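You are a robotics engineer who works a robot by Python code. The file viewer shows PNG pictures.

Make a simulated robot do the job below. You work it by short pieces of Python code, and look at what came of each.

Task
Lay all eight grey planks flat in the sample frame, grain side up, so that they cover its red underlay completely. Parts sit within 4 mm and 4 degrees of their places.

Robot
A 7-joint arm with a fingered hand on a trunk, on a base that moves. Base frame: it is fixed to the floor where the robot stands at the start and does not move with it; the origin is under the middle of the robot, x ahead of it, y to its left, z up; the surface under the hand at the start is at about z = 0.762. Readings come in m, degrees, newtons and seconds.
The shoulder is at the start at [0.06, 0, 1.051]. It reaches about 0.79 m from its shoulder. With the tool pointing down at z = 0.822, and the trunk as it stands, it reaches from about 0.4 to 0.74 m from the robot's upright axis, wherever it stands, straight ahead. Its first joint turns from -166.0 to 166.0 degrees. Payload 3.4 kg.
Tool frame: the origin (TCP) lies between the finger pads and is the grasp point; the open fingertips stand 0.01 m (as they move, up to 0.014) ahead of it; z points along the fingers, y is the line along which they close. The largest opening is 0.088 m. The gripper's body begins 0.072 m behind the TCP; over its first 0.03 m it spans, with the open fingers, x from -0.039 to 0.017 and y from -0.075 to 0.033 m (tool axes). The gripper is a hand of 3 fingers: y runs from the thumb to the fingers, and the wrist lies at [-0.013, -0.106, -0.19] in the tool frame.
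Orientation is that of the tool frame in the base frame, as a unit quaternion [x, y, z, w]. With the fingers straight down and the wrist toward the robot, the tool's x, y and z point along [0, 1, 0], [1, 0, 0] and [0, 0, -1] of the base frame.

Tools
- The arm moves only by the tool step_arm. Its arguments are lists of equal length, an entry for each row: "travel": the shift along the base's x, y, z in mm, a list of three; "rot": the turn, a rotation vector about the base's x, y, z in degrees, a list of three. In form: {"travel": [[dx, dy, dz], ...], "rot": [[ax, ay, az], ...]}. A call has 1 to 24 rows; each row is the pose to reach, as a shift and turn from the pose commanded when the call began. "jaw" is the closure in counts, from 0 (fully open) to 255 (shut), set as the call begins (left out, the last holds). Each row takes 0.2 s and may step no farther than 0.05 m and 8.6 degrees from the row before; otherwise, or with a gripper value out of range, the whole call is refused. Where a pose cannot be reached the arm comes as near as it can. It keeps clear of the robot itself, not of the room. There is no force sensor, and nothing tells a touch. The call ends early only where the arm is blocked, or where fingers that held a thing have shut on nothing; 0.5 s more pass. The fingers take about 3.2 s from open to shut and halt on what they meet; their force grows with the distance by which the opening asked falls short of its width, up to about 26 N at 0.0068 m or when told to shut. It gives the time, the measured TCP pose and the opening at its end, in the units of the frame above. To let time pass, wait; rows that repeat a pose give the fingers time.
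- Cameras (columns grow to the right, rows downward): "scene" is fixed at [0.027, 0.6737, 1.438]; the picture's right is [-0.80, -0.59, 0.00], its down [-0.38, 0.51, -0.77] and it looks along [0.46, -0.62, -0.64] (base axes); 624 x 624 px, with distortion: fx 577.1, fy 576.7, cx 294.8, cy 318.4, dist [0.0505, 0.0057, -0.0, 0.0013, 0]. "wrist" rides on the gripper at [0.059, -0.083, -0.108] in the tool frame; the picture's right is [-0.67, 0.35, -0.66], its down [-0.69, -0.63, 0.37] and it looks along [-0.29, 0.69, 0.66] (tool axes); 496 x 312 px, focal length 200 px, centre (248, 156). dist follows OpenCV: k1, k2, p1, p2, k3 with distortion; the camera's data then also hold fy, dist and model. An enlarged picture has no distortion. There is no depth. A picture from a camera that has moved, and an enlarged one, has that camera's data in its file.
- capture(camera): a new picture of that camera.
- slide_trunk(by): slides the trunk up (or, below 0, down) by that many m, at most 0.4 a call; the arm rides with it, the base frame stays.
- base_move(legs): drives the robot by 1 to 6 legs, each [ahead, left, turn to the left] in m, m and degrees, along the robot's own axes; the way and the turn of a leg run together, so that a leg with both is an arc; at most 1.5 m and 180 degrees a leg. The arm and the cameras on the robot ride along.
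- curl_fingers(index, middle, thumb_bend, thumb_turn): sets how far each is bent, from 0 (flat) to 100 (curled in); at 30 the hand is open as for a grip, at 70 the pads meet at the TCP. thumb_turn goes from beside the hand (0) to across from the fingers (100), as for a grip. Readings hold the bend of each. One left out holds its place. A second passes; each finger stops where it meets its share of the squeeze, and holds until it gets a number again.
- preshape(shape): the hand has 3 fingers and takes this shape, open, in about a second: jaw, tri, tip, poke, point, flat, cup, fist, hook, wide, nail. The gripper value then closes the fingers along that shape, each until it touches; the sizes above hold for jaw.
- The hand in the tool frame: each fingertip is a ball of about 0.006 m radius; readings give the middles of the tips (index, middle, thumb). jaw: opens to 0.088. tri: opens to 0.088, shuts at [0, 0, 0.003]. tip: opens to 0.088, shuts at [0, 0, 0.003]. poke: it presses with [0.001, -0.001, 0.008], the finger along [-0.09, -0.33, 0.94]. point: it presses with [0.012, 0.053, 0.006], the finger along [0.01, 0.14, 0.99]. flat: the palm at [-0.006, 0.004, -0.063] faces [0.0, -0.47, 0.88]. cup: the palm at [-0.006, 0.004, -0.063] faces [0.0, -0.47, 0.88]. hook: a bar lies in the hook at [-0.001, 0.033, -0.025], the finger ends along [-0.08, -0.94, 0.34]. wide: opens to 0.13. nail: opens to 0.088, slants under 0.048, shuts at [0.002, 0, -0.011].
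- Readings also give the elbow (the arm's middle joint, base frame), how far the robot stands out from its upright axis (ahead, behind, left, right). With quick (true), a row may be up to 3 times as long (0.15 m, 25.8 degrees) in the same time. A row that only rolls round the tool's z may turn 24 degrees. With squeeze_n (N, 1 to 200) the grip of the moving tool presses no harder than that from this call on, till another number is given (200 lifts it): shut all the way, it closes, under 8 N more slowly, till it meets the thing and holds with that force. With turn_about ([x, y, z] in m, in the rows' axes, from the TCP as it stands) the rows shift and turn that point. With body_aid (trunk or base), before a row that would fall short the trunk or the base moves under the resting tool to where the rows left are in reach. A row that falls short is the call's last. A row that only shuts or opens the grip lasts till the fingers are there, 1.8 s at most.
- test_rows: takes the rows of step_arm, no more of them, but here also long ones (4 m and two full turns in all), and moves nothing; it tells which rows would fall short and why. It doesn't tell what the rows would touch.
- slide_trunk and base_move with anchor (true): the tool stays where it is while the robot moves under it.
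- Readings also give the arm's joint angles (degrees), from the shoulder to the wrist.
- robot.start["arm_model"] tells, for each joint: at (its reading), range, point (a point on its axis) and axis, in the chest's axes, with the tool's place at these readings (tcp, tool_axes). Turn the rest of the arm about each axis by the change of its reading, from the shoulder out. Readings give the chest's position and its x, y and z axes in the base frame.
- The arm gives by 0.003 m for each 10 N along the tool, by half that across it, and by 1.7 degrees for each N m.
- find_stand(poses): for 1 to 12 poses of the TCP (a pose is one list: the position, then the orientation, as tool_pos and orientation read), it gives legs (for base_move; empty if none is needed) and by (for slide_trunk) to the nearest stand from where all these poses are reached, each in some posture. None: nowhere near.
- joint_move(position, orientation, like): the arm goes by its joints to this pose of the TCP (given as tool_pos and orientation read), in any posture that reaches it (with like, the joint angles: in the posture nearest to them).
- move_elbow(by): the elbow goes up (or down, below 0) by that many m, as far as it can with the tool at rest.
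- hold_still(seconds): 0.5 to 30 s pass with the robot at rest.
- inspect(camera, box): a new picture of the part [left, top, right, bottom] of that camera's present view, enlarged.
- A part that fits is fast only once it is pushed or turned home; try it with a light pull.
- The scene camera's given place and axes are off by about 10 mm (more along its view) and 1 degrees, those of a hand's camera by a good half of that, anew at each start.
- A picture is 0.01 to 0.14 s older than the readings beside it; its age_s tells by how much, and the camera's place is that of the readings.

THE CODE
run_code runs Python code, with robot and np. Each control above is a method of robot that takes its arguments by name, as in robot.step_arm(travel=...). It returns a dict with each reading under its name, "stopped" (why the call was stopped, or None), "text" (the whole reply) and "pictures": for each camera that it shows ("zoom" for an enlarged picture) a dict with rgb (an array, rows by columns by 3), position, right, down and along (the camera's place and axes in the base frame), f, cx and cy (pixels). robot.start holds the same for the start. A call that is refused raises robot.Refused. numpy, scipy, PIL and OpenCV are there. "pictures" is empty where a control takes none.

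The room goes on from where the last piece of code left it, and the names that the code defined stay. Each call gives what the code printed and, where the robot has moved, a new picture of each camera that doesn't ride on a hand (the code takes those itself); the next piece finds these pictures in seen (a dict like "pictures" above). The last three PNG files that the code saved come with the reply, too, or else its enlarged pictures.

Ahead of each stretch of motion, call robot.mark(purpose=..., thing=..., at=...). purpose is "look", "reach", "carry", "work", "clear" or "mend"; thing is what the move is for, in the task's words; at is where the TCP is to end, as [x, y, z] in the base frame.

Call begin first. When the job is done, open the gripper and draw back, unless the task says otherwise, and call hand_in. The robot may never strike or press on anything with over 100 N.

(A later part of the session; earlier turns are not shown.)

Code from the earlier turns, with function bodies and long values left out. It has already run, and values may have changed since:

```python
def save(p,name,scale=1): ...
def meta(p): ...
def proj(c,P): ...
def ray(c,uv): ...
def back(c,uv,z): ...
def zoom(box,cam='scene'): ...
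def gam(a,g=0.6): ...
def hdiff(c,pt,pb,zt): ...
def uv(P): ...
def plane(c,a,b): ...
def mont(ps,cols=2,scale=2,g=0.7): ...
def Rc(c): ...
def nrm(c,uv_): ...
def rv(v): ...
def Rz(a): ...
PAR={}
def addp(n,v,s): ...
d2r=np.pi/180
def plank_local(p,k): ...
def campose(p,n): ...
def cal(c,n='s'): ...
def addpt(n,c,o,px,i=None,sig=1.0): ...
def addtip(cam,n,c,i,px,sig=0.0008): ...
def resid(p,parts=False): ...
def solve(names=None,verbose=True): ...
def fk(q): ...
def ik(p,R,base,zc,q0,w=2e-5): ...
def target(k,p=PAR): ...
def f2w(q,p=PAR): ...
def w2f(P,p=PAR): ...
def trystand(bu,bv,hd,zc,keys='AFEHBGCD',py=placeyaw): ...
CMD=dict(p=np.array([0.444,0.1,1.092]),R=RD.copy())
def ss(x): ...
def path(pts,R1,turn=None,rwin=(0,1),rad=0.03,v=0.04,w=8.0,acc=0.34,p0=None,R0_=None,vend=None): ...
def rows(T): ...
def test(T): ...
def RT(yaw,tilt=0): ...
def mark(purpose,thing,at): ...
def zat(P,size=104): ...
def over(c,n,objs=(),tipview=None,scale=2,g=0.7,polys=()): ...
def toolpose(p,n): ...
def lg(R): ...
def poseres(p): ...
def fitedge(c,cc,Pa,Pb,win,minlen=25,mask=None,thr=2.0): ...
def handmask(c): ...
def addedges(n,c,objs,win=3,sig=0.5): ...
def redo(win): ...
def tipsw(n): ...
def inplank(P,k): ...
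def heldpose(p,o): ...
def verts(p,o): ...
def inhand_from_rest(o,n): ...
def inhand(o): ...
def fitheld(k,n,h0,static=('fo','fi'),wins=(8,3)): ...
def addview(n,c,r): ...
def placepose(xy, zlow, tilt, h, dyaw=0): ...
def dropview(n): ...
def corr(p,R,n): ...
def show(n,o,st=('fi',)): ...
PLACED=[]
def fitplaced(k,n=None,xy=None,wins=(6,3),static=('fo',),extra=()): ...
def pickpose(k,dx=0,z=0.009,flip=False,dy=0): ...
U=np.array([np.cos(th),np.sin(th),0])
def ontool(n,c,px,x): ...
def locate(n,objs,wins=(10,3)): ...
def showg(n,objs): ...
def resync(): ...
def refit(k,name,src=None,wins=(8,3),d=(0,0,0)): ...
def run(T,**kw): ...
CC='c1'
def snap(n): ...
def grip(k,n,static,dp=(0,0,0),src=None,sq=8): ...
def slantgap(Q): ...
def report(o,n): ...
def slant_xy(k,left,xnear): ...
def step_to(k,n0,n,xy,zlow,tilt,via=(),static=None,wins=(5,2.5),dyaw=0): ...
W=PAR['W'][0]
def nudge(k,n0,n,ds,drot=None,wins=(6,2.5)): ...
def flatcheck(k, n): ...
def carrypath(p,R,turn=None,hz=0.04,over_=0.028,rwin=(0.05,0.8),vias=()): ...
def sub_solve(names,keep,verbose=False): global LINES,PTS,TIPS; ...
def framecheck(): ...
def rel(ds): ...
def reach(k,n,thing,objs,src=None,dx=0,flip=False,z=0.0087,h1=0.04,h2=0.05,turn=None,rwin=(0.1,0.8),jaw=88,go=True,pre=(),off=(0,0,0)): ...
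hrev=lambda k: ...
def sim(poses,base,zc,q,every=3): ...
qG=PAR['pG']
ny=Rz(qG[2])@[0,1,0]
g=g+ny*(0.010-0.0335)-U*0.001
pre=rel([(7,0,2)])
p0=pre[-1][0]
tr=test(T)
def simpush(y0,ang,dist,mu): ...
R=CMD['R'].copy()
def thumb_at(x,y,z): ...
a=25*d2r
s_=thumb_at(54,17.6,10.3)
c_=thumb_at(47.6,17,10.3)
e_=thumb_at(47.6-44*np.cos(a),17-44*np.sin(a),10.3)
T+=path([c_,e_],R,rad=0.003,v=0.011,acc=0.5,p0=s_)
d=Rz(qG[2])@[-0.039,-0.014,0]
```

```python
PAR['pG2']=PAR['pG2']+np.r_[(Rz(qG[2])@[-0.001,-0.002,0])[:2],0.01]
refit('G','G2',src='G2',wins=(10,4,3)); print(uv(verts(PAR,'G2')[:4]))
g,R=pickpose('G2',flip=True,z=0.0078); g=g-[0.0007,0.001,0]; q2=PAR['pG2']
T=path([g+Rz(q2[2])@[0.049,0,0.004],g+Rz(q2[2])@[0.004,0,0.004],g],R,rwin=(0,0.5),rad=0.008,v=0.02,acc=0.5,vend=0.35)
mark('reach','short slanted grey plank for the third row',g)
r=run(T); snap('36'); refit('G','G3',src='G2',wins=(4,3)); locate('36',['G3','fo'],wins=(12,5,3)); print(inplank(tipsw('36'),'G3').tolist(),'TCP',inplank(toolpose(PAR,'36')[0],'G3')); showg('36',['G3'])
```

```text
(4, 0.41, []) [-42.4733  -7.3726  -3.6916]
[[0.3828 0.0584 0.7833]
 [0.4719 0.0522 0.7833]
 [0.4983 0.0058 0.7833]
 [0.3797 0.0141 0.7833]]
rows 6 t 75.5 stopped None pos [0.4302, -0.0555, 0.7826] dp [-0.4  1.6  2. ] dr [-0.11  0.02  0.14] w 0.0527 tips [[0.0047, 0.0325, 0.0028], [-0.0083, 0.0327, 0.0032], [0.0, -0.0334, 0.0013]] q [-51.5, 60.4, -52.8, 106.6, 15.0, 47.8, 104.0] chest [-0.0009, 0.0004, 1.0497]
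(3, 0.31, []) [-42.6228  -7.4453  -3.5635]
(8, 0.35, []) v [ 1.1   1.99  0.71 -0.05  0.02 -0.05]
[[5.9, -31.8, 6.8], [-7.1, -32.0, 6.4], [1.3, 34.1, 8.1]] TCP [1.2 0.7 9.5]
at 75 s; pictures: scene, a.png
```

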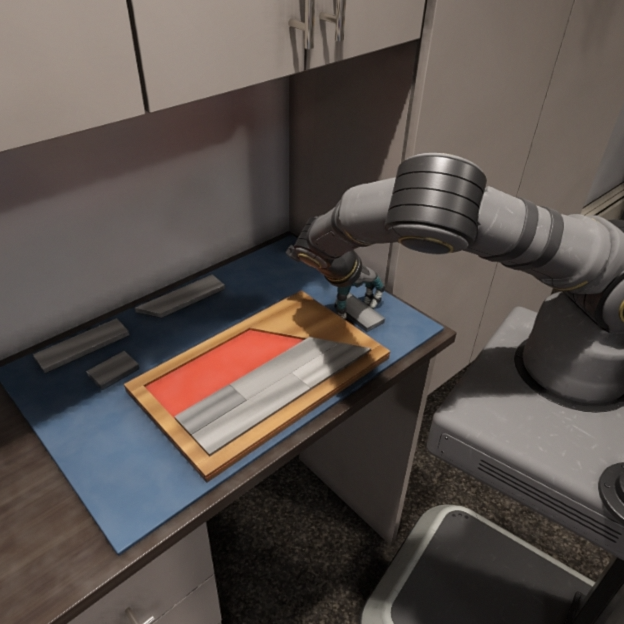

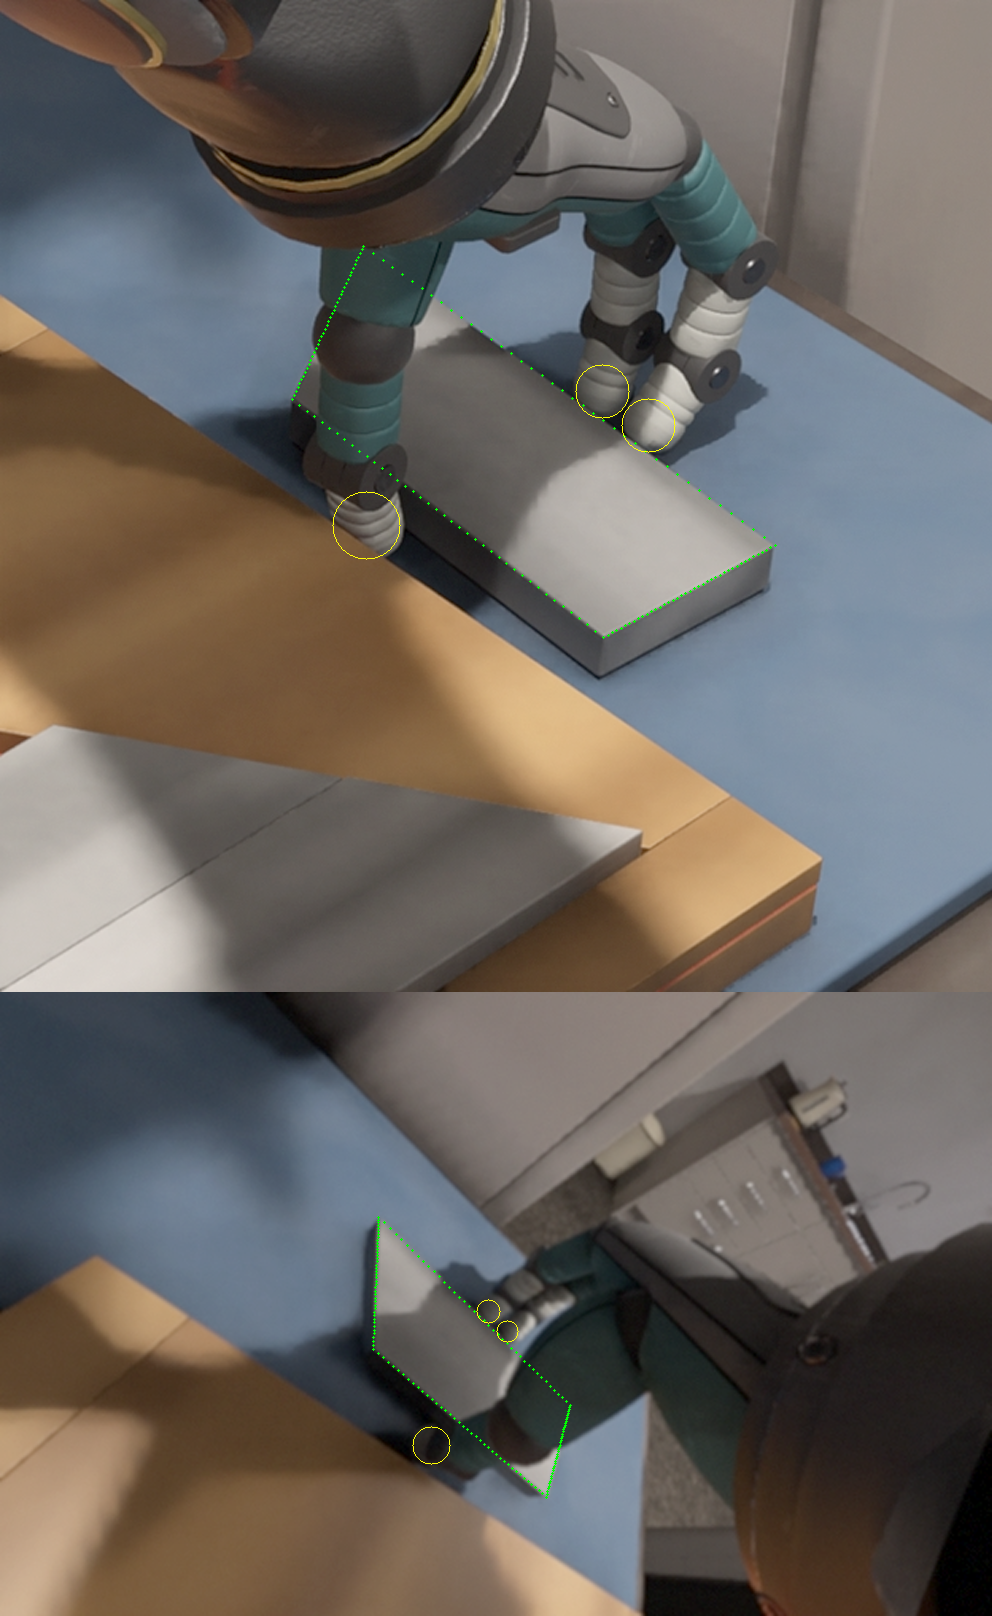

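```python
o,r=grip('G','37',('fo',),dp=(0,0,-0.0009),src='G3',sq=9)
hG=inhand(o); LG=PAR['LG'][0]
g=CMD['p'].copy(); R=CMD['R'].copy()
mark('carry','short slanted grey plank for the third row',f2w(target('G'))+[0,0,0.014])
r=run([(g+[0,0,z],R) for z in (0.003,0.009,0.017,0.029,0.042,0.050)])
snap('38'); o=fitheld('G','38',hG,static=('fo',),wins=(10,4,3)); hG=inhand(o)
if abs(PAR['h'+o][:3]).max()<0.002 and r['width']>0.036:
    r=robot.base_move(legs=[[0.041,0.2365,-6]]); LAST=r; print(r['text']); resync()
```

```text
rows 5 t 77.4 stopped None pos [0.4302, -0.0566, 0.7823] dp [-0.4  0.5  2.6] dr [-0.1   0.13  0.14] w 0.0388 tips [[0.0062, 0.0265, 0.0039], [-0.009, 0.0251, 0.0031], [-0.0001, -0.0274, 0.0025]] q [-51.4, 60.4, -52.8, 106.7, 15.0, 47.7, 104.0] chest [-0.001, 0.0004, 1.0497]
(12, 0.29, []) h [ 0.17  1.68  0.95  0.91 -0.37  0.44] v [ 0.46  1.11  1.03 -0.04  0.11 -0.06]
tips in plank [[6.6, -26.3, 5.4], [-8.6, -24.8, 6.2], [0.7, 27.6, 5.9]]
TCP over mat 8.93 plank bottom [ 0.16  0.59  0.08 -0.5 ] [52.0, 52.0, 53.0, 100.0]
rows 6 t 79.1 stopped None pos [0.4274, -0.0562, 0.8318] dp [-3.2  0.9  2.1] dr [-0.21  0.14 -0.08] w 0.0388 tips [[0.0062, 0.0265, 0.0039], [-0.009, 0.0251, 0.0031], [-0.0001, -0.0274, 0.0025]] q [-55.1, 53.7, -58.4, 108.7, 11.5, 52.4, 102.3] chest [-0.001, 0.0004, 1.0497]
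(13, 0.34, []) h [ 0.17 -0.11  0.13  0.37 -0.41 -0.2 ] v [-0.24  1.55  0.77 -0.07  0.08 -0.06]
tips in plank [[6.5, -26.4, 5.6], [-8.7, -24.9, 6.6], [0.5, 27.6, 5.8]]
t: 81.1
tool_pos: [0.4758, 0.1306, 0.8323]
orientation: [0.982, -0.189, -0.001, 0.001]
width: 0.0388
shape: jaw
bend: [52.0, 52.0, 53.0, 100.0]
fingertips: [[0.0062, 0.0265, 0.0039], [-0.009, 0.0251, 0.0031], [-0.0001, -0.0274, 0.0025]]
joint angles: [-55.1, 53.7, -58.4, 108.7, 11.4, 52.4, 102.4]
elbow: [0.2824, 0.3737, 1.192]
trunk travel left (down, up): [-0.524, 0.066]
robot x, y, heading: [0.0535, 0.2295, -6.0]
stands out: [0.534, 0.264, 0.279, 0.267]
chest position: [0.0543, 0.2331, 1.0498]
chest axes: [[0.9941, -0.1086, 0.0001], [0.1086, 0.9941, -0.001], [0.0, 0.0011, 1.0]]
every row is in reach
fingertips at the last pose, as now bent (base frame): [[0.471, 0.104, 0.828], [0.457, 0.109, 0.829], [0.485, 0.155, 0.83]]
[0.4744 0.1309 0.8313] [0.4758, 0.1306, 0.8323] [-0.037   0.0075 -0.1148]
at 81 s; pictures: scene, 575_zoom.png, 576_zoom.png, 577_zoom.png
```

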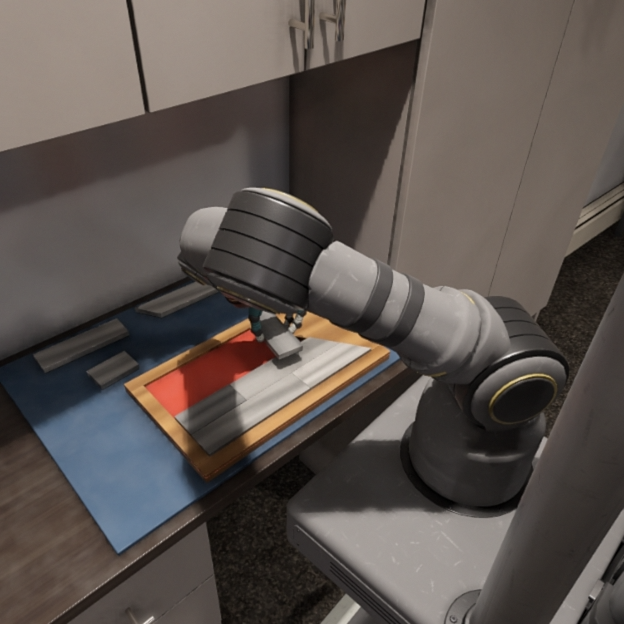

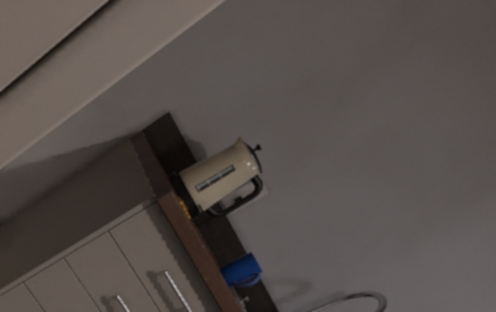

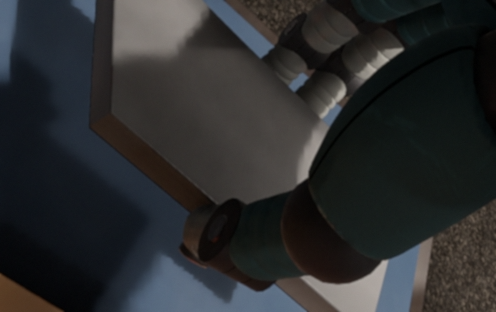

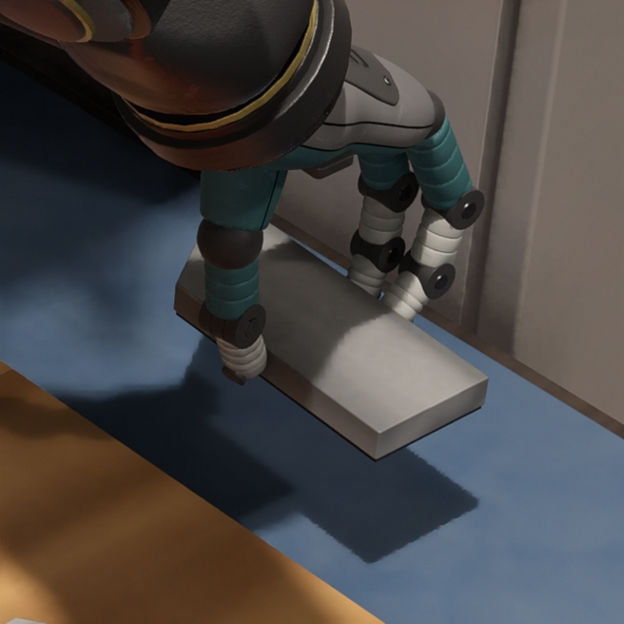

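```python
for k in 'EH': fitplaced(k)
addp('c2',PAR['c0'],[.002]*3+[.3*d2r]*3); CC='c2'
snap('39'); o=fitheld('G','39',hG,static=['fo','fi']+PLACED,wins=(12,5,3)); report(o,'39'); hG=inhand(o)
def home_xy(k,xnear,gap):
    x=xnear+W/2; return np.array([x,-PAR['fd'][1]+PAR['sl'][0]*x+gap+PAR['L'+k][0]/2])
xy=home_xy('G',0.0915,0.004)
p,R=corr(*placepose(xy,0.0032,11.5,hG),'39')
T=path([p+[0,0,0.016],p],R,rwin=(0,0.62),rad=0.006,v=0.008,acc=0.4,vend=0.6)
tr=test(T+[(p-[0,0.004,0.003],R)])
```

```text
(4, 0.45, []) E_in [[90.08, -0.77, 10.47], [90.09, -100.15, 10.47], [45.71, -100.16, 10.47], [45.69, -0.78, 10.47]]
(4, 0.21, []) H_in [[89.15, -100.24, 10.47], [89.19, -269.63, 10.47], [44.81, -299.27, 10.47], [44.77, -100.25, 10.47]]
(25, 0.81, [('39', 'fi', 3), ('39', 'H_in', 2)]) h [ 0.07 -0.49 -0.34  0.48 -0.35  0.08] v [ 0.81 -0.85 -0.67 -0.07  0.04 -0.03]
tips in plank [[6.5, -26.9, 5.5], [-8.7, -25.3, 6.5], [0.5, 27.1, 5.3]]
bottom corners in frame [[59.04, -176.15, 37.66], [146.98, -191.45, 39.21], [168.6, -240.24, 38.48], [51.46, -219.87, 36.43]] slant gap along [ 41.72 -21.51]
tips in frame [[108.2, -234.6, 42.8], [93.5, -230.5, 43.6], [111.5, -180.4, 44.0]]
15 every row is in reach
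fingertips at the last pose, as now bent (base frame): [[0.458, 0.131, 0.8], [0.462, 0.146, 0.802], [0.511, 0.126, 0.79]]
at 81 s; pictures: scene, 592_zoom.png, 593_zoom.png, 594_zoom.png
```

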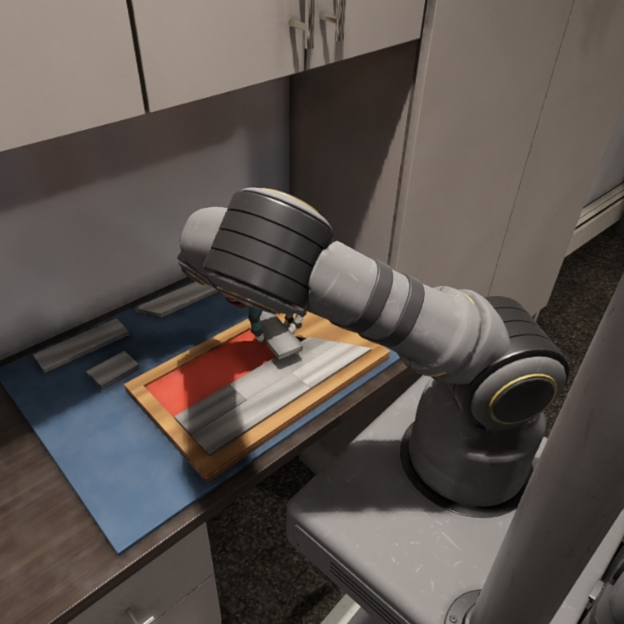

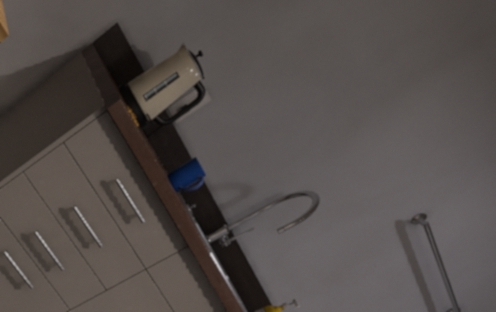

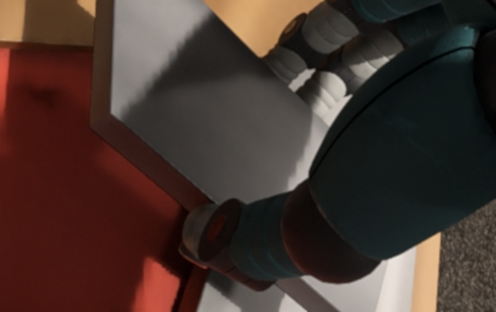

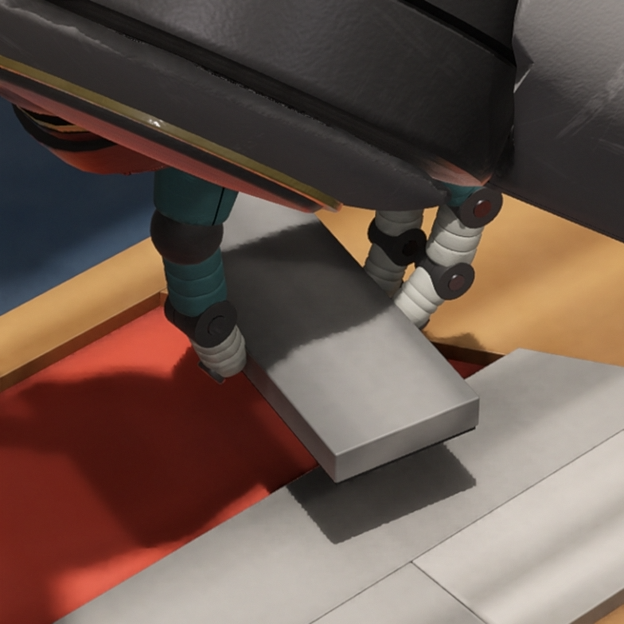

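```python
p,R=corr(*placepose(xy,0.0042,9.8,hG),'39')
T=path([p+[0,0,0.015],p],R,rwin=(0,0.6),rad=0.006,v=0.008,acc=0.4,vend=0.6)
mark('carry','short slanted grey plank for the third row',p-[0,0.003,0.002])
r=run(T); snap('40'); o=fitheld('G','40',hG,static=['fo','fi']+PLACED,wins=(12,5,3)); report(o,'40'); show('40',o,['fi']+PLACED)
```

```text
rows 14 t 84.3 stopped None pos [0.4846, 0.1361, 0.8023] dp [-0.  -0.7  1.6] dr [-0.23  0.01 -0.13] w 0.0388 tips [[0.0062, 0.0265, 0.0039], [-0.009, 0.0251, 0.0031], [-0.0001, -0.0274, 0.0025]] q [-19.0, 78.0, -50.9, 59.7, 39.7, 110.2, 157.6] chest [0.0545, 0.2328, 1.0493]
(28, 1.0, [('40', 'fi', 3), ('40', 'H_in', 2), ('40', 'H_in', 2), ('40', 'fi', 3), ('40', 'E_in', 2)]) h [-0.26  0.41  0.44 -0.4   0.38  0.13] v [ 0.25 -1.04  0.44 -0.26 -0.09  0.01]
tips in plank [[6.6, -26.5, 5.8], [-8.6, -24.9, 6.7], [0.8, 27.5, 5.9]]
bottom corners in frame [[134.81, -147.29, 5.09], [134.96, -236.57, 4.71], [91.3, -266.32, 12.31], [91.1, -147.4, 12.82]] slant gap along [4.62 4.03]
tips in frame [[88.0, -206.1, 19.0], [89.6, -190.9, 19.7], [141.1, -200.1, 9.7]]
at 84 s; pictures: scene, a.png
```

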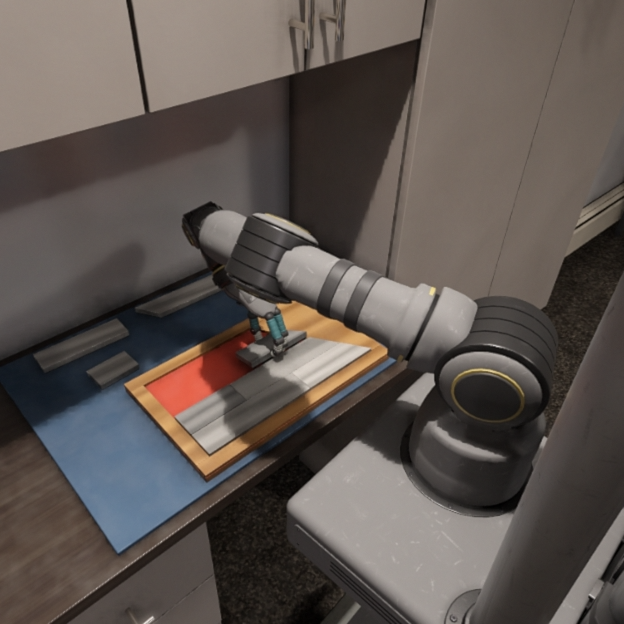

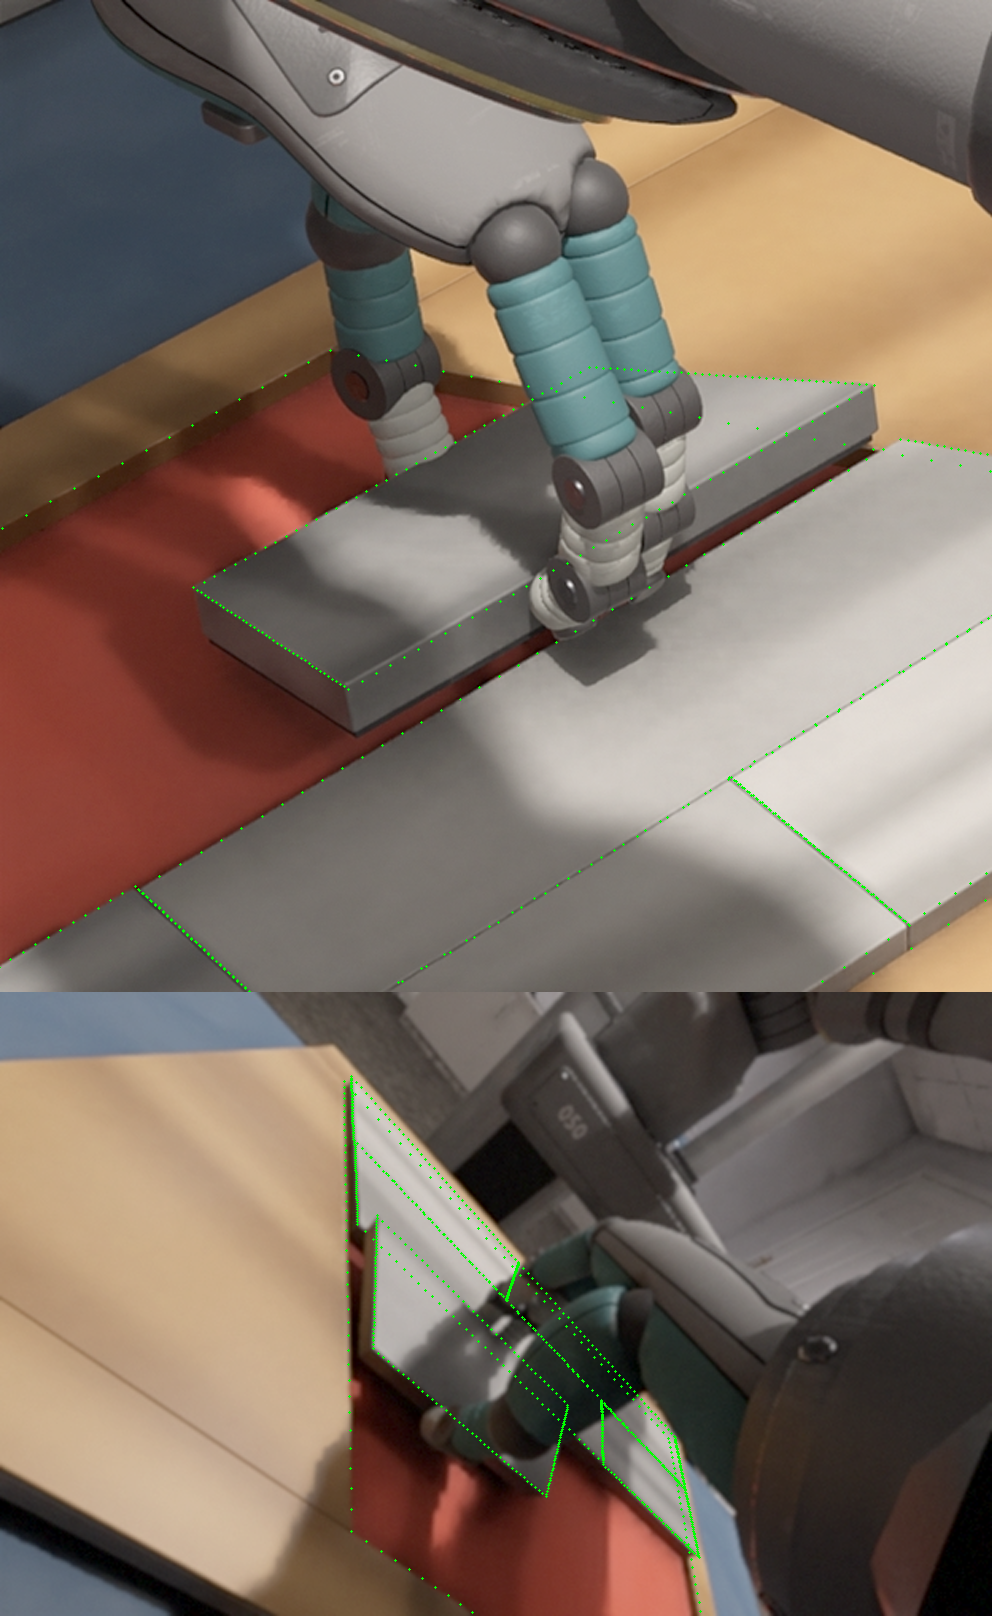

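```python
xy=home_xy('G',0.0903,0.0003)
o=step_to('G','40','41',xy,0.0013,9.8,via=[(xy+[0,0.0025],0.0022,9.8)],static=['fo','fi','F_in','H_in'],wins=(8,4,2.5))
Q=w2f(verts(PAR,o)[4:]); sg=slantgap(Q)[1:3]
if Q[2:,0].min()>0.0900 and sg.min()>-0.0005 and sg.max()<0.0015 and Q[:2,2].max()<0.0035:
    mark('clear','short slanted grey plank for the third row',CMD['p'])
    r=run([(CMD['p'],CMD['R'])],jaw=106); snap('42'); c=fitplaced('G','42',xy-[0.0005,0]); flatcheck('G','42'); save(gam(c['rgb'],0.7),'a.png',1.6)
else: show('41',o,['fi']+PLACED)
```

```text
rows 2 t 85.3 stopped None pos [0.4835, 0.1312, 0.7996] dp [ 0.  -1.3  2.6] dr [0.15 0.26 0.04] w 0.0394 tips [[0.0048, 0.025, 0.0033], [-0.009, 0.0251, 0.0031], [-0.0001, -0.0274, 0.0025]] q [-18.4, 78.5, -50.8, 59.3, 39.7, 110.0, 157.3] chest [0.0544, 0.233, 1.0494]
(25, 0.96, [('41', 'fi', 3), ('41', 'H_in', 2), ('41', 'H_in', 2), ('41', 'fi', 3), ('41', 'F_in', 0)]) h [-0.03 -0.34 -0.24 -0.67 -1.11 -0.1 ] v [ 0.49 -0.37  1.13  0.11  0.1   0.11]
tips in plank [[5.4, -25.4, 5.7], [-8.4, -25.4, 6.3], [0.9, 27.1, 6.0]]
bottom corners in frame [[134.88, -151.0, 1.09], [135.18, -240.28, 2.32], [91.67, -269.94, 11.0], [91.27, -151.04, 9.35]] slant gap along [0.77 0.15]
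tips in frame [[89.4, -208.4, 16.3], [89.5, -194.6, 16.8], [141.0, -203.8, 6.8]]
rows 1 t 86.9 stopped None pos [0.483, 0.1307, 0.7995] dp [-0.5 -1.8  2.5] dr [-0.11  0.04  0.14] w 0.0533 tips [[0.0046, 0.0309, 0.003], [-0.0091, 0.0311, 0.0029], [0.0014, -0.0333, 0.0021]] q [-18.5, 78.4, -50.9, 59.7, 39.7, 109.7, 157.2] chest [0.054, 0.233, 1.0493]
(12, 0.6, [('42', 'G_in', 2)]) G_in [[134.25, -151.76, 10.47], [133.77, -241.04, 10.47], [89.23, -270.44, 10.47], [89.86, -151.52, 10.47]]
(26, 0.81, [('42', 'H_in', 2), ('42', 'H_in', 2), ('42', 'E_in', 2)]) h [-0.04  0.44 -0.09 -0.08 -0.2  -0.18] v [ 0.5  -1.25  0.69  0.05  0.06 -0.02]
tips in plank [[5.6, -27.7, 17.1], [-8.1, -27.8, 17.4], [2.4, 35.4, 5.3]]
bottom corners in frame [[134.24, -151.79, 0.17], [133.49, -241.07, 0.37], [88.86, -270.33, 0.44], [89.86, -151.42, 0.17]] slant gap along [1.1  1.64]
tips in frame [[83.9, -209.0, 17.4], [83.9, -195.3, 17.7], [147.0, -206.3, 5.5]]
at 87 s; pictures: scene, a.png
```

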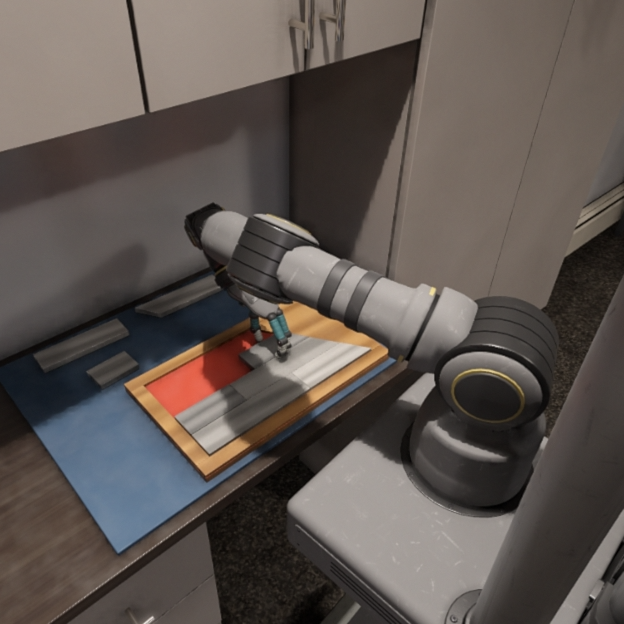

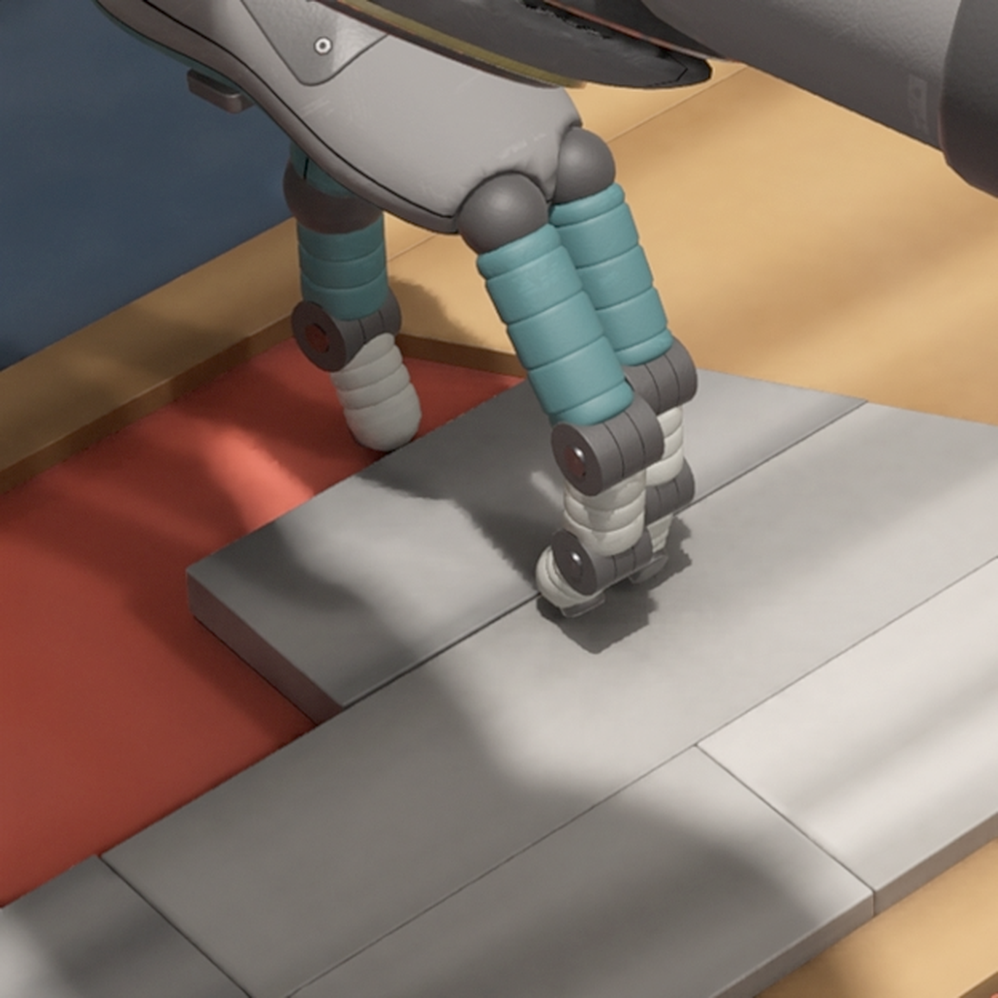

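```python
def far_reach(k,n,n2,thing,objs,flip=False,turn=None):
    g,R=pickpose(k,flip=flip,z=0.0078)
    p0=CMD['p']+[0,0,0.024]; pre=[(CMD['p']+[0,0,0.008],CMD['R']),(p0,CMD['R'])]
    for w,acc in ((8.4,0.8),(8.55,1.2),(8.58,2)):
        T=pre+path([p0+[0.005,0.005,0.02],g+[0,0,0.05],g+[0,0,0.03]],R,turn=turn,rad=0.02,w=w,acc=acc,p0=p0)
        if len(T)<=24: break
    tr=test(T+[(g,R)]); print(len(T))
    if 'every row' not in tr['text'] or len(T)>24: return
    mark('reach',thing,g)
    run(T,jaw=90); snap(n); locate(n,objs,wins=(12,5,3))
    g2=g-PAR['v'+n][:3]
    run(path([g2+[0,0,0.012],g2],R,v=0.014,acc=0.7,vend=0.45)); snap(n2); locate(n2,objs,wins=(12,5,3))
    print(inplank(tipsw(n2),k).tolist(),'TCP',inplank(toolpose(PAR,n2)[0],k)); showg(n2,[k])
far_reach('B','43','44','square-ended grey plank for the third row',['B','C'],turn=178)
```

```text
24 every row is in reach
fingertips at the last pose, as now bent (base frame): [[0.787, 0.307, 0.779], [0.783, 0.293, 0.779], [0.724, 0.318, 0.78]]
24
rows 24 t 92.3 stopped None pos [0.7557, 0.3096, 0.8129] dp [ 0.8 -0.9  2.3] dr [-0.04 -0.32  0.16] w 0.0554 tips [[0.0056, 0.0335, 0.0031], [-0.009, 0.0341, 0.0028], [0.0, -0.0361, 0.0022]] q [-26.4, 69.2, -22.1, 50.8, 4.5, 28.2, 28.3] chest [0.0545, 0.2332, 1.0496]
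(9, 0.25, []) v [ 0.59  0.36  1.29  0.1  -0.32  0.11]
rows 4 t 93.9 stopped None pos [0.7563, 0.3097, 0.7794] dp [ 2.  -0.5  0.1] dr [-0.04 -0.32  0.07] w 0.0554 tips [[0.0056, 0.0335, 0.0031], [-0.009, 0.0341, 0.0028], [0.0, -0.0361, 0.0022]] q [-26.0, 74.3, -22.2, 47.7, 4.6, 26.5, 29.8] chest [0.0546, 0.2331, 1.0496]
(9, 0.2, []) v [ 1.84  1.39  0.05  0.15 -0.24  0.01]
[[-8.0, 35.0, 4.6], [6.6, 35.6, 4.9], [-2.2, -34.6, 5.2]] TCP [-2.3  1.5  7.6]
at 94 s; pictures: scene, a.png
```

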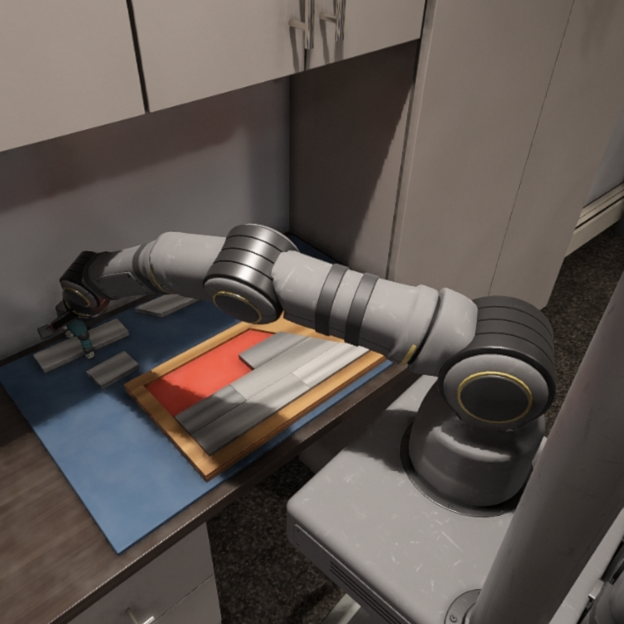

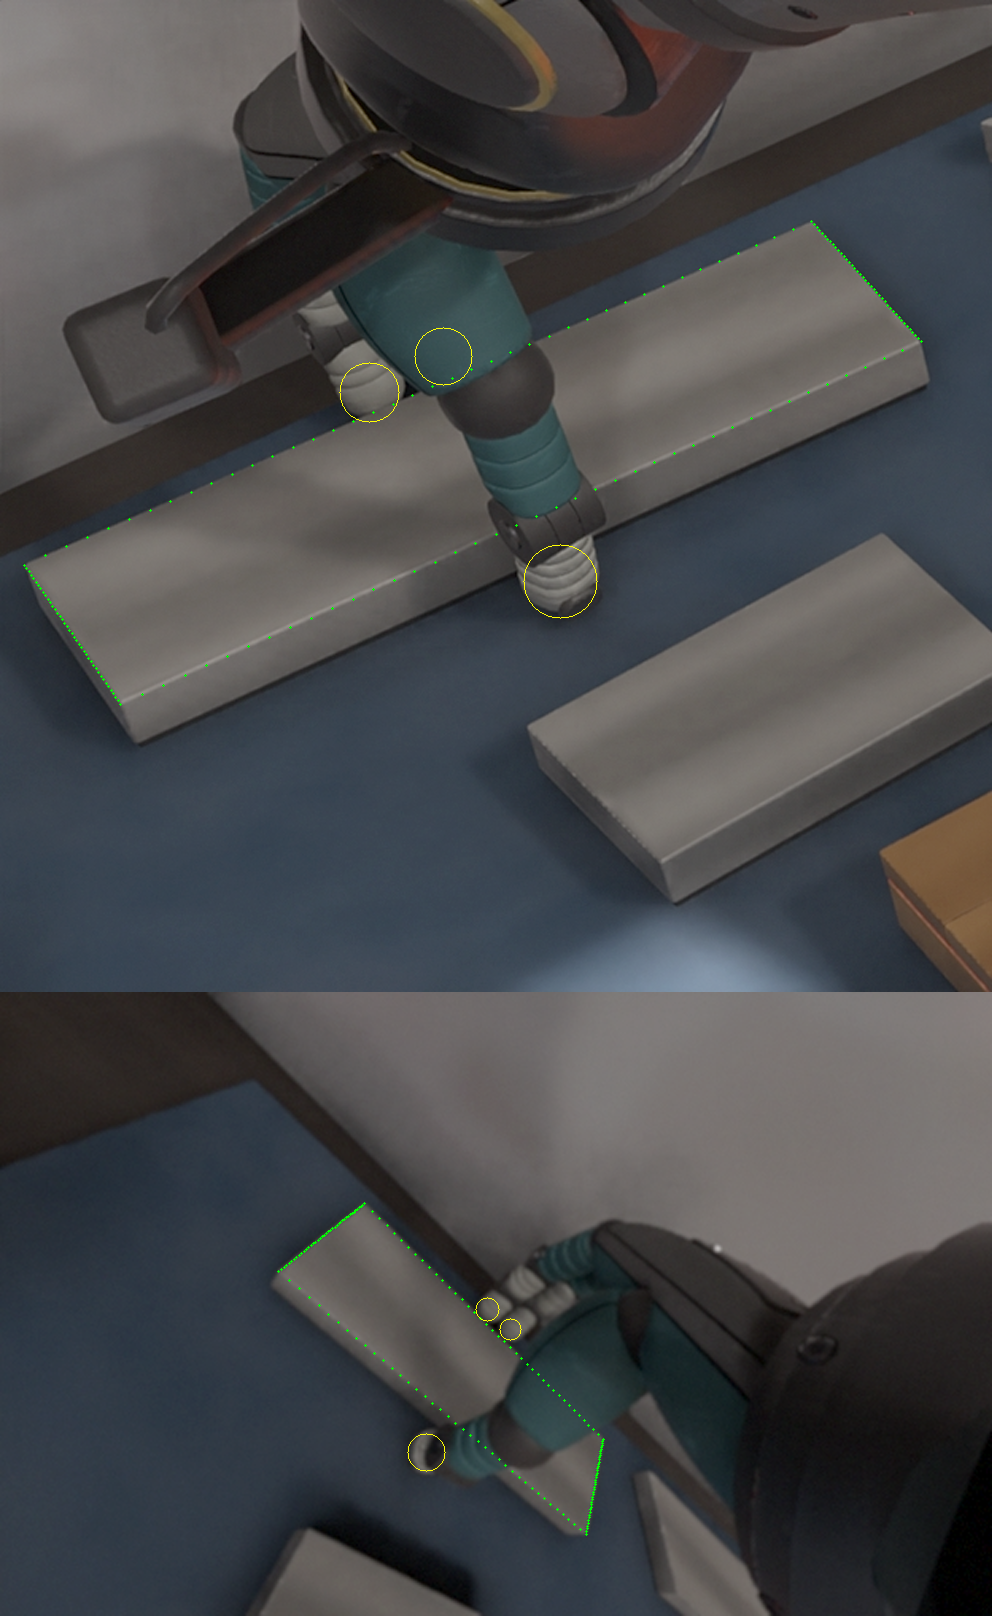

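```python
for k in 'GE': fitplaced(k)
mark('reach','square-ended grey plank for the third row',CMD['p']+[0,0,0.001])
o,r=grip('B','45',('C',),dp=(-0.0008,-0.0008,0.0012),sq=9)
hB=inhand(o); LB=PAR['LB'][0]
xy=np.array([0.092+W/2,-0.1515+0.0035+LB/2])
p,R=placepose(xy,0.0085,11.8,hB); p=p-PAR[CC][:3]-[-0.0005,0.0,0.0008]
T=carrypath(p,R,hz=0.045,over_=0.022)
tr=test(T+[(p-[0,0,0.008],R)])
if 'every row' in tr['text'] and 0.036<r['width']<0.044:
    mark('carry','square-ended grey plank for the third row',p-[0,0.002,0.0075])
    r=run(T); snap('46'); o=fitheld('B','46',hB,static=['fo','fi']+PLACED,wins=(10,4,2.5)); report(o,'46'); show('46',o,['fi']+PLACED)
```

```text
(4, 0.3, []) G_in [[134.4, -151.7, 10.47], [133.97, -240.98, 10.47], [89.44, -270.4, 10.47], [90.02, -151.48, 10.47]]
(4, 0.44, []) E_in [[90.1, -0.77, 10.47], [90.11, -100.15, 10.47], [45.73, -100.16, 10.47], [45.71, -0.78, 10.47]]
rows 5 t 95.3 stopped None pos [0.7558, 0.31, 0.7817] dp [2.3 0.6 1.2] dr [-0.04 -0.32  0.07] w 0.0401 tips [[0.0049, 0.025, 0.0033], [-0.0102, 0.0261, 0.0028], [0.0005, -0.0267, 0.0015]] q [-26.2, 73.6, -22.2, 48.8, 4.6, 26.1, 29.7] chest [0.0546, 0.2331, 1.0496]
(13, 0.21, []) h [-1.91 -0.77  0.15 -0.04 -0.21 -0.  ] v [ 1.43  1.61  0.05  0.16 -0.29 -0.02]
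tips in plank [[-6.4, 25.2, 5.6], [8.7, 26.3, 6.1], [-1.9, -26.5, 7.3]]
TCP over mat 8.77 plank bottom [-0.01 -0.04 -0.21 -0.17] [52.0, 52.0, 51.0, 100.0]
16 every row is in reach
fingertips at the last pose, as now bent (base frame): [[0.538, 0.26, 0.789], [0.536, 0.245, 0.789], [0.487, 0.265, 0.801]]
rows 15 t 98.8 stopped None pos [0.511, 0.2592, 0.8064] dp [-2.2 -1.8  2. ] dr [-0.18 -0.11  0.18] w 0.0394 tips [[0.0049, 0.025, 0.0033], [-0.0091, 0.0247, 0.0028], [0.0005, -0.0267, 0.0015]] q [-29.2, 28.4, -18.3, 123.2, 1.8, 5.6, 18.3] chest [0.0542, 0.233, 1.0496]
(32, 0.64, [('46', 'E_in', 3), ('46', 'A_in', 3), ('46', 'G_in', 2), ('46', 'fi', 0)]) h [-0.15 -0.08  0.42 -0.48 -0.47  0.09] v [-1.94 -0.45  1.46 -0.06 -0.07  0.03]
tips in plank [[-6.4, 25.2, 6.3], [7.6, 24.9, 6.7], [-2.0, -26.5, 7.5]]
bottom corners in frame [[134.5, 0.6, 7.88], [135.3, -148.84, 9.37], [91.91, -148.98, 18.72], [91.11, 0.46, 17.24]] slant gap along [ 92.13 120.96]
tips in frame [[139.1, -67.6, 14.1], [139.0, -81.6, 14.6], [88.9, -72.2, 26.2]]
at 99 s; pictures: scene, a.png
```

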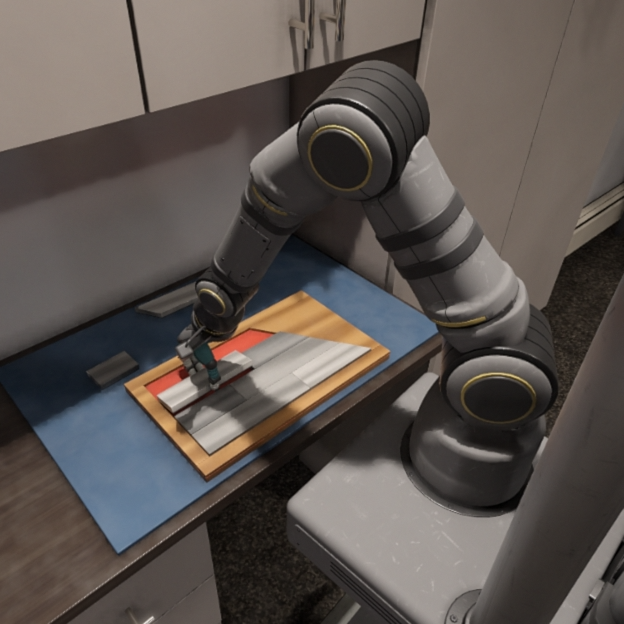

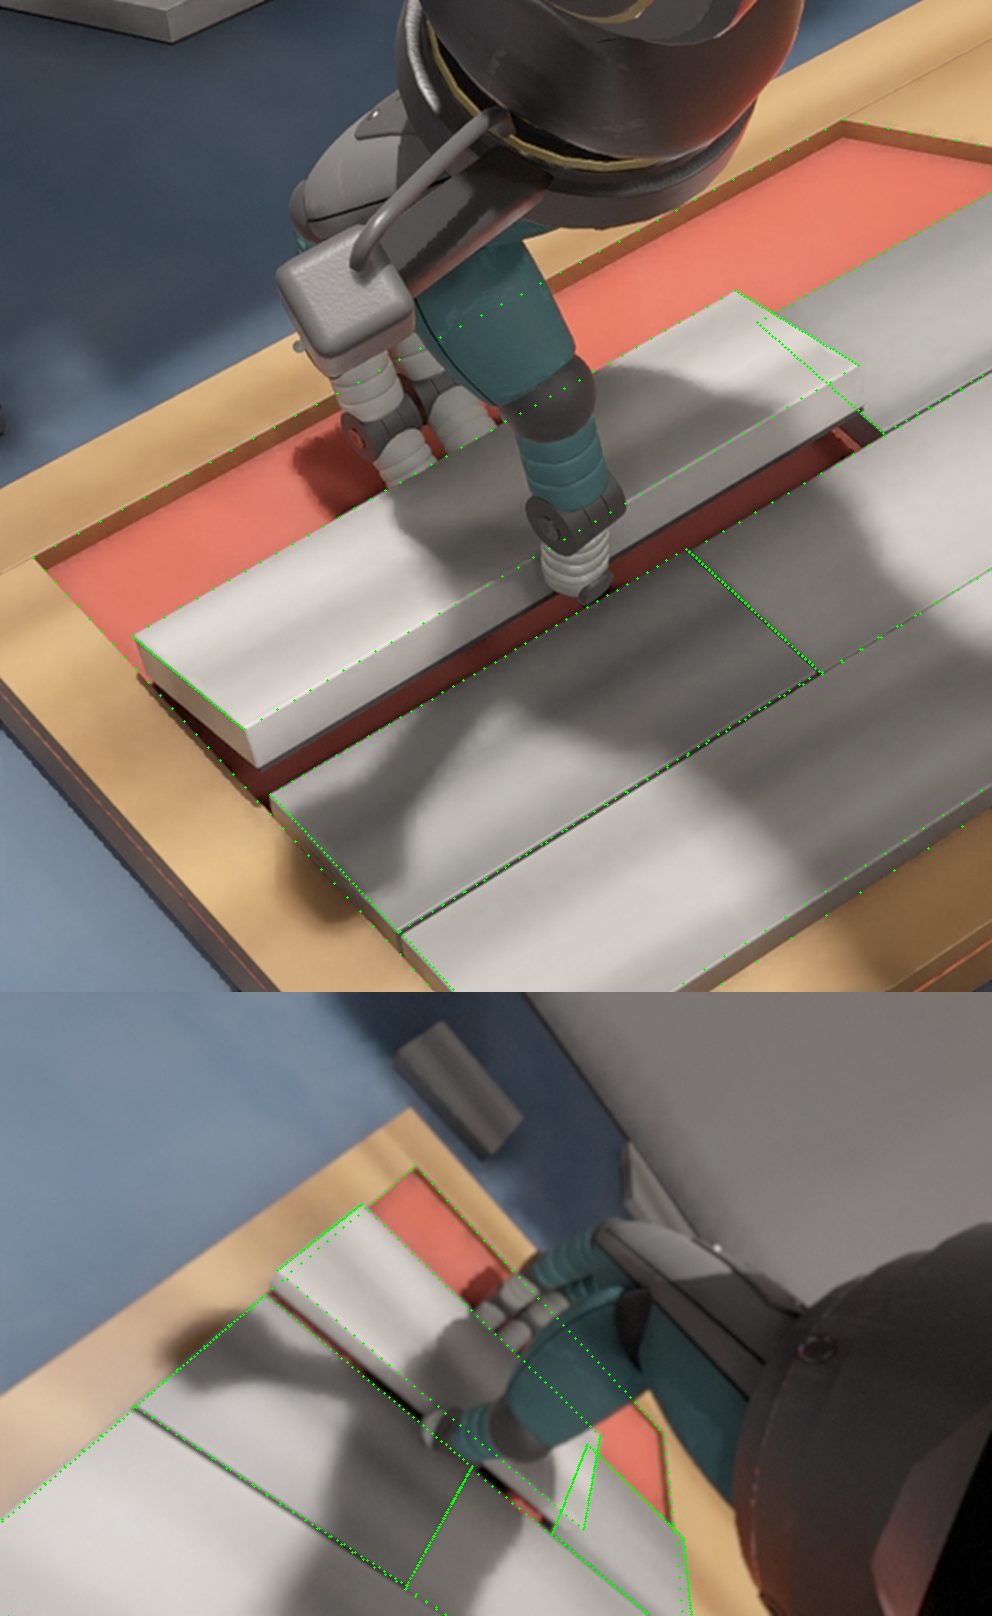

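```python
x=0.0920+W/2
o=step_to('B','46','47',[x,-0.1510+LB/2],0.0006,11.8,via=[([x,-0.1496+LB/2],0.0068,11.8),([x,-0.1510+LB/2],0.006,11.8),([x,-0.1510+LB/2],0.003,11.8)],wins=(8,4,2.5))
Q=w2f(verts(PAR,o)[4:])
if Q[2:,0].min()>0.0912 and Q[:,1].max()<-0.0002 and Q[:,1].min()>-0.1516 and Q[:2,2].max()<0.003:
    mark('clear','square-ended grey plank for the third row',CMD['p'])
    r=run([(CMD['p'],CMD['R'])],jaw=106); snap('48'); c=fitplaced('B','48',[x-0.001,-0.151+LB/2]); flatcheck('B','48'); save(gam(c['rgb'],0.7),'a.png',1.6)
else: show('47',o,['fi']+PLACED)
```

```text
rows 4 t 100.0 stopped None pos [0.5141, 0.2577, 0.7991] dp [-0.  -0.9  2.9] dr [ 0.06 -0.19  0.08] w 0.0393 tips [[0.0049, 0.025, 0.0033], [-0.0091, 0.0247, 0.0028], [0.0005, -0.0267, 0.0015]] q [-26.5, 29.9, -16.1, 122.8, 2.4, 3.6, 17.8] chest [0.0541, 0.233, 1.0497]
(33, 0.5, [('47', 'G_in', 2), ('47', 'fi', 0), ('47', 'A_in', 3), ('47', 'A_in', 0)]) h [-0.   -0.29 -0.11  0.08  0.07 -0.02] v [-0.31  0.44  1.13  0.18 -0.18 -0.02]
tips in plank [[-6.5, 25.5, 6.1], [7.5, 25.2, 6.5], [-2.0, -26.2, 7.5]]
bottom corners in frame [[137.66, -0.31, 0.9], [137.46, -149.76, 0.06], [93.99, -149.75, 9.03], [94.19, -0.31, 9.87]] slant gap along [ 89.76 118.8 ]
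tips in frame [[142.0, -68.6, 5.9], [141.8, -82.6, 6.2], [91.7, -73.1, 17.6]]
rows 1 t 101.1 stopped None pos [0.5137, 0.2577, 0.7993] dp [-0.4 -0.9  3.1] dr [-0.03 -0.26  0.09] w 0.0494 tips [[0.0048, 0.0302, 0.0027], [-0.0101, 0.0314, 0.003], [0.0006, -0.0336, 0.0015]] q [-26.6, 29.9, -16.1, 122.9, 2.3, 3.5, 17.8] chest [0.0538, 0.2333, 1.0509]
(16, 0.21, []) B_in [[137.19, -0.46, 10.47], [137.64, -149.91, 10.47], [93.26, -150.04, 10.47], [92.81, -0.59, 10.47]]
(28, 0.38, [('48', 'E_in', 3), ('48', 'A_in', 3), ('48', 'G_in', 2)]) h [ 0.01 -0.15 -0.12 -0.14  0.06 -0.  ] v [-0.75  0.52  1.41  0.07 -0.2  -0.03]
tips in plank [[-6.4, 31.7, 5.6], [8.5, 32.8, 4.9], [-2.4, -30.7, 18.9]]
bottom corners in frame [[137.06, -0.43, 0.15], [137.49, -149.88, 0.16], [93.11, -150.01, 0.26], [92.68, -0.56, 0.25]] slant gap along [ 89.62 119.13]
tips in frame [[146.8, -68.7, 5.7], [147.9, -83.6, 5.0], [84.4, -73.0, 19.2]]
at 101 s; pictures: scene, a.png
```

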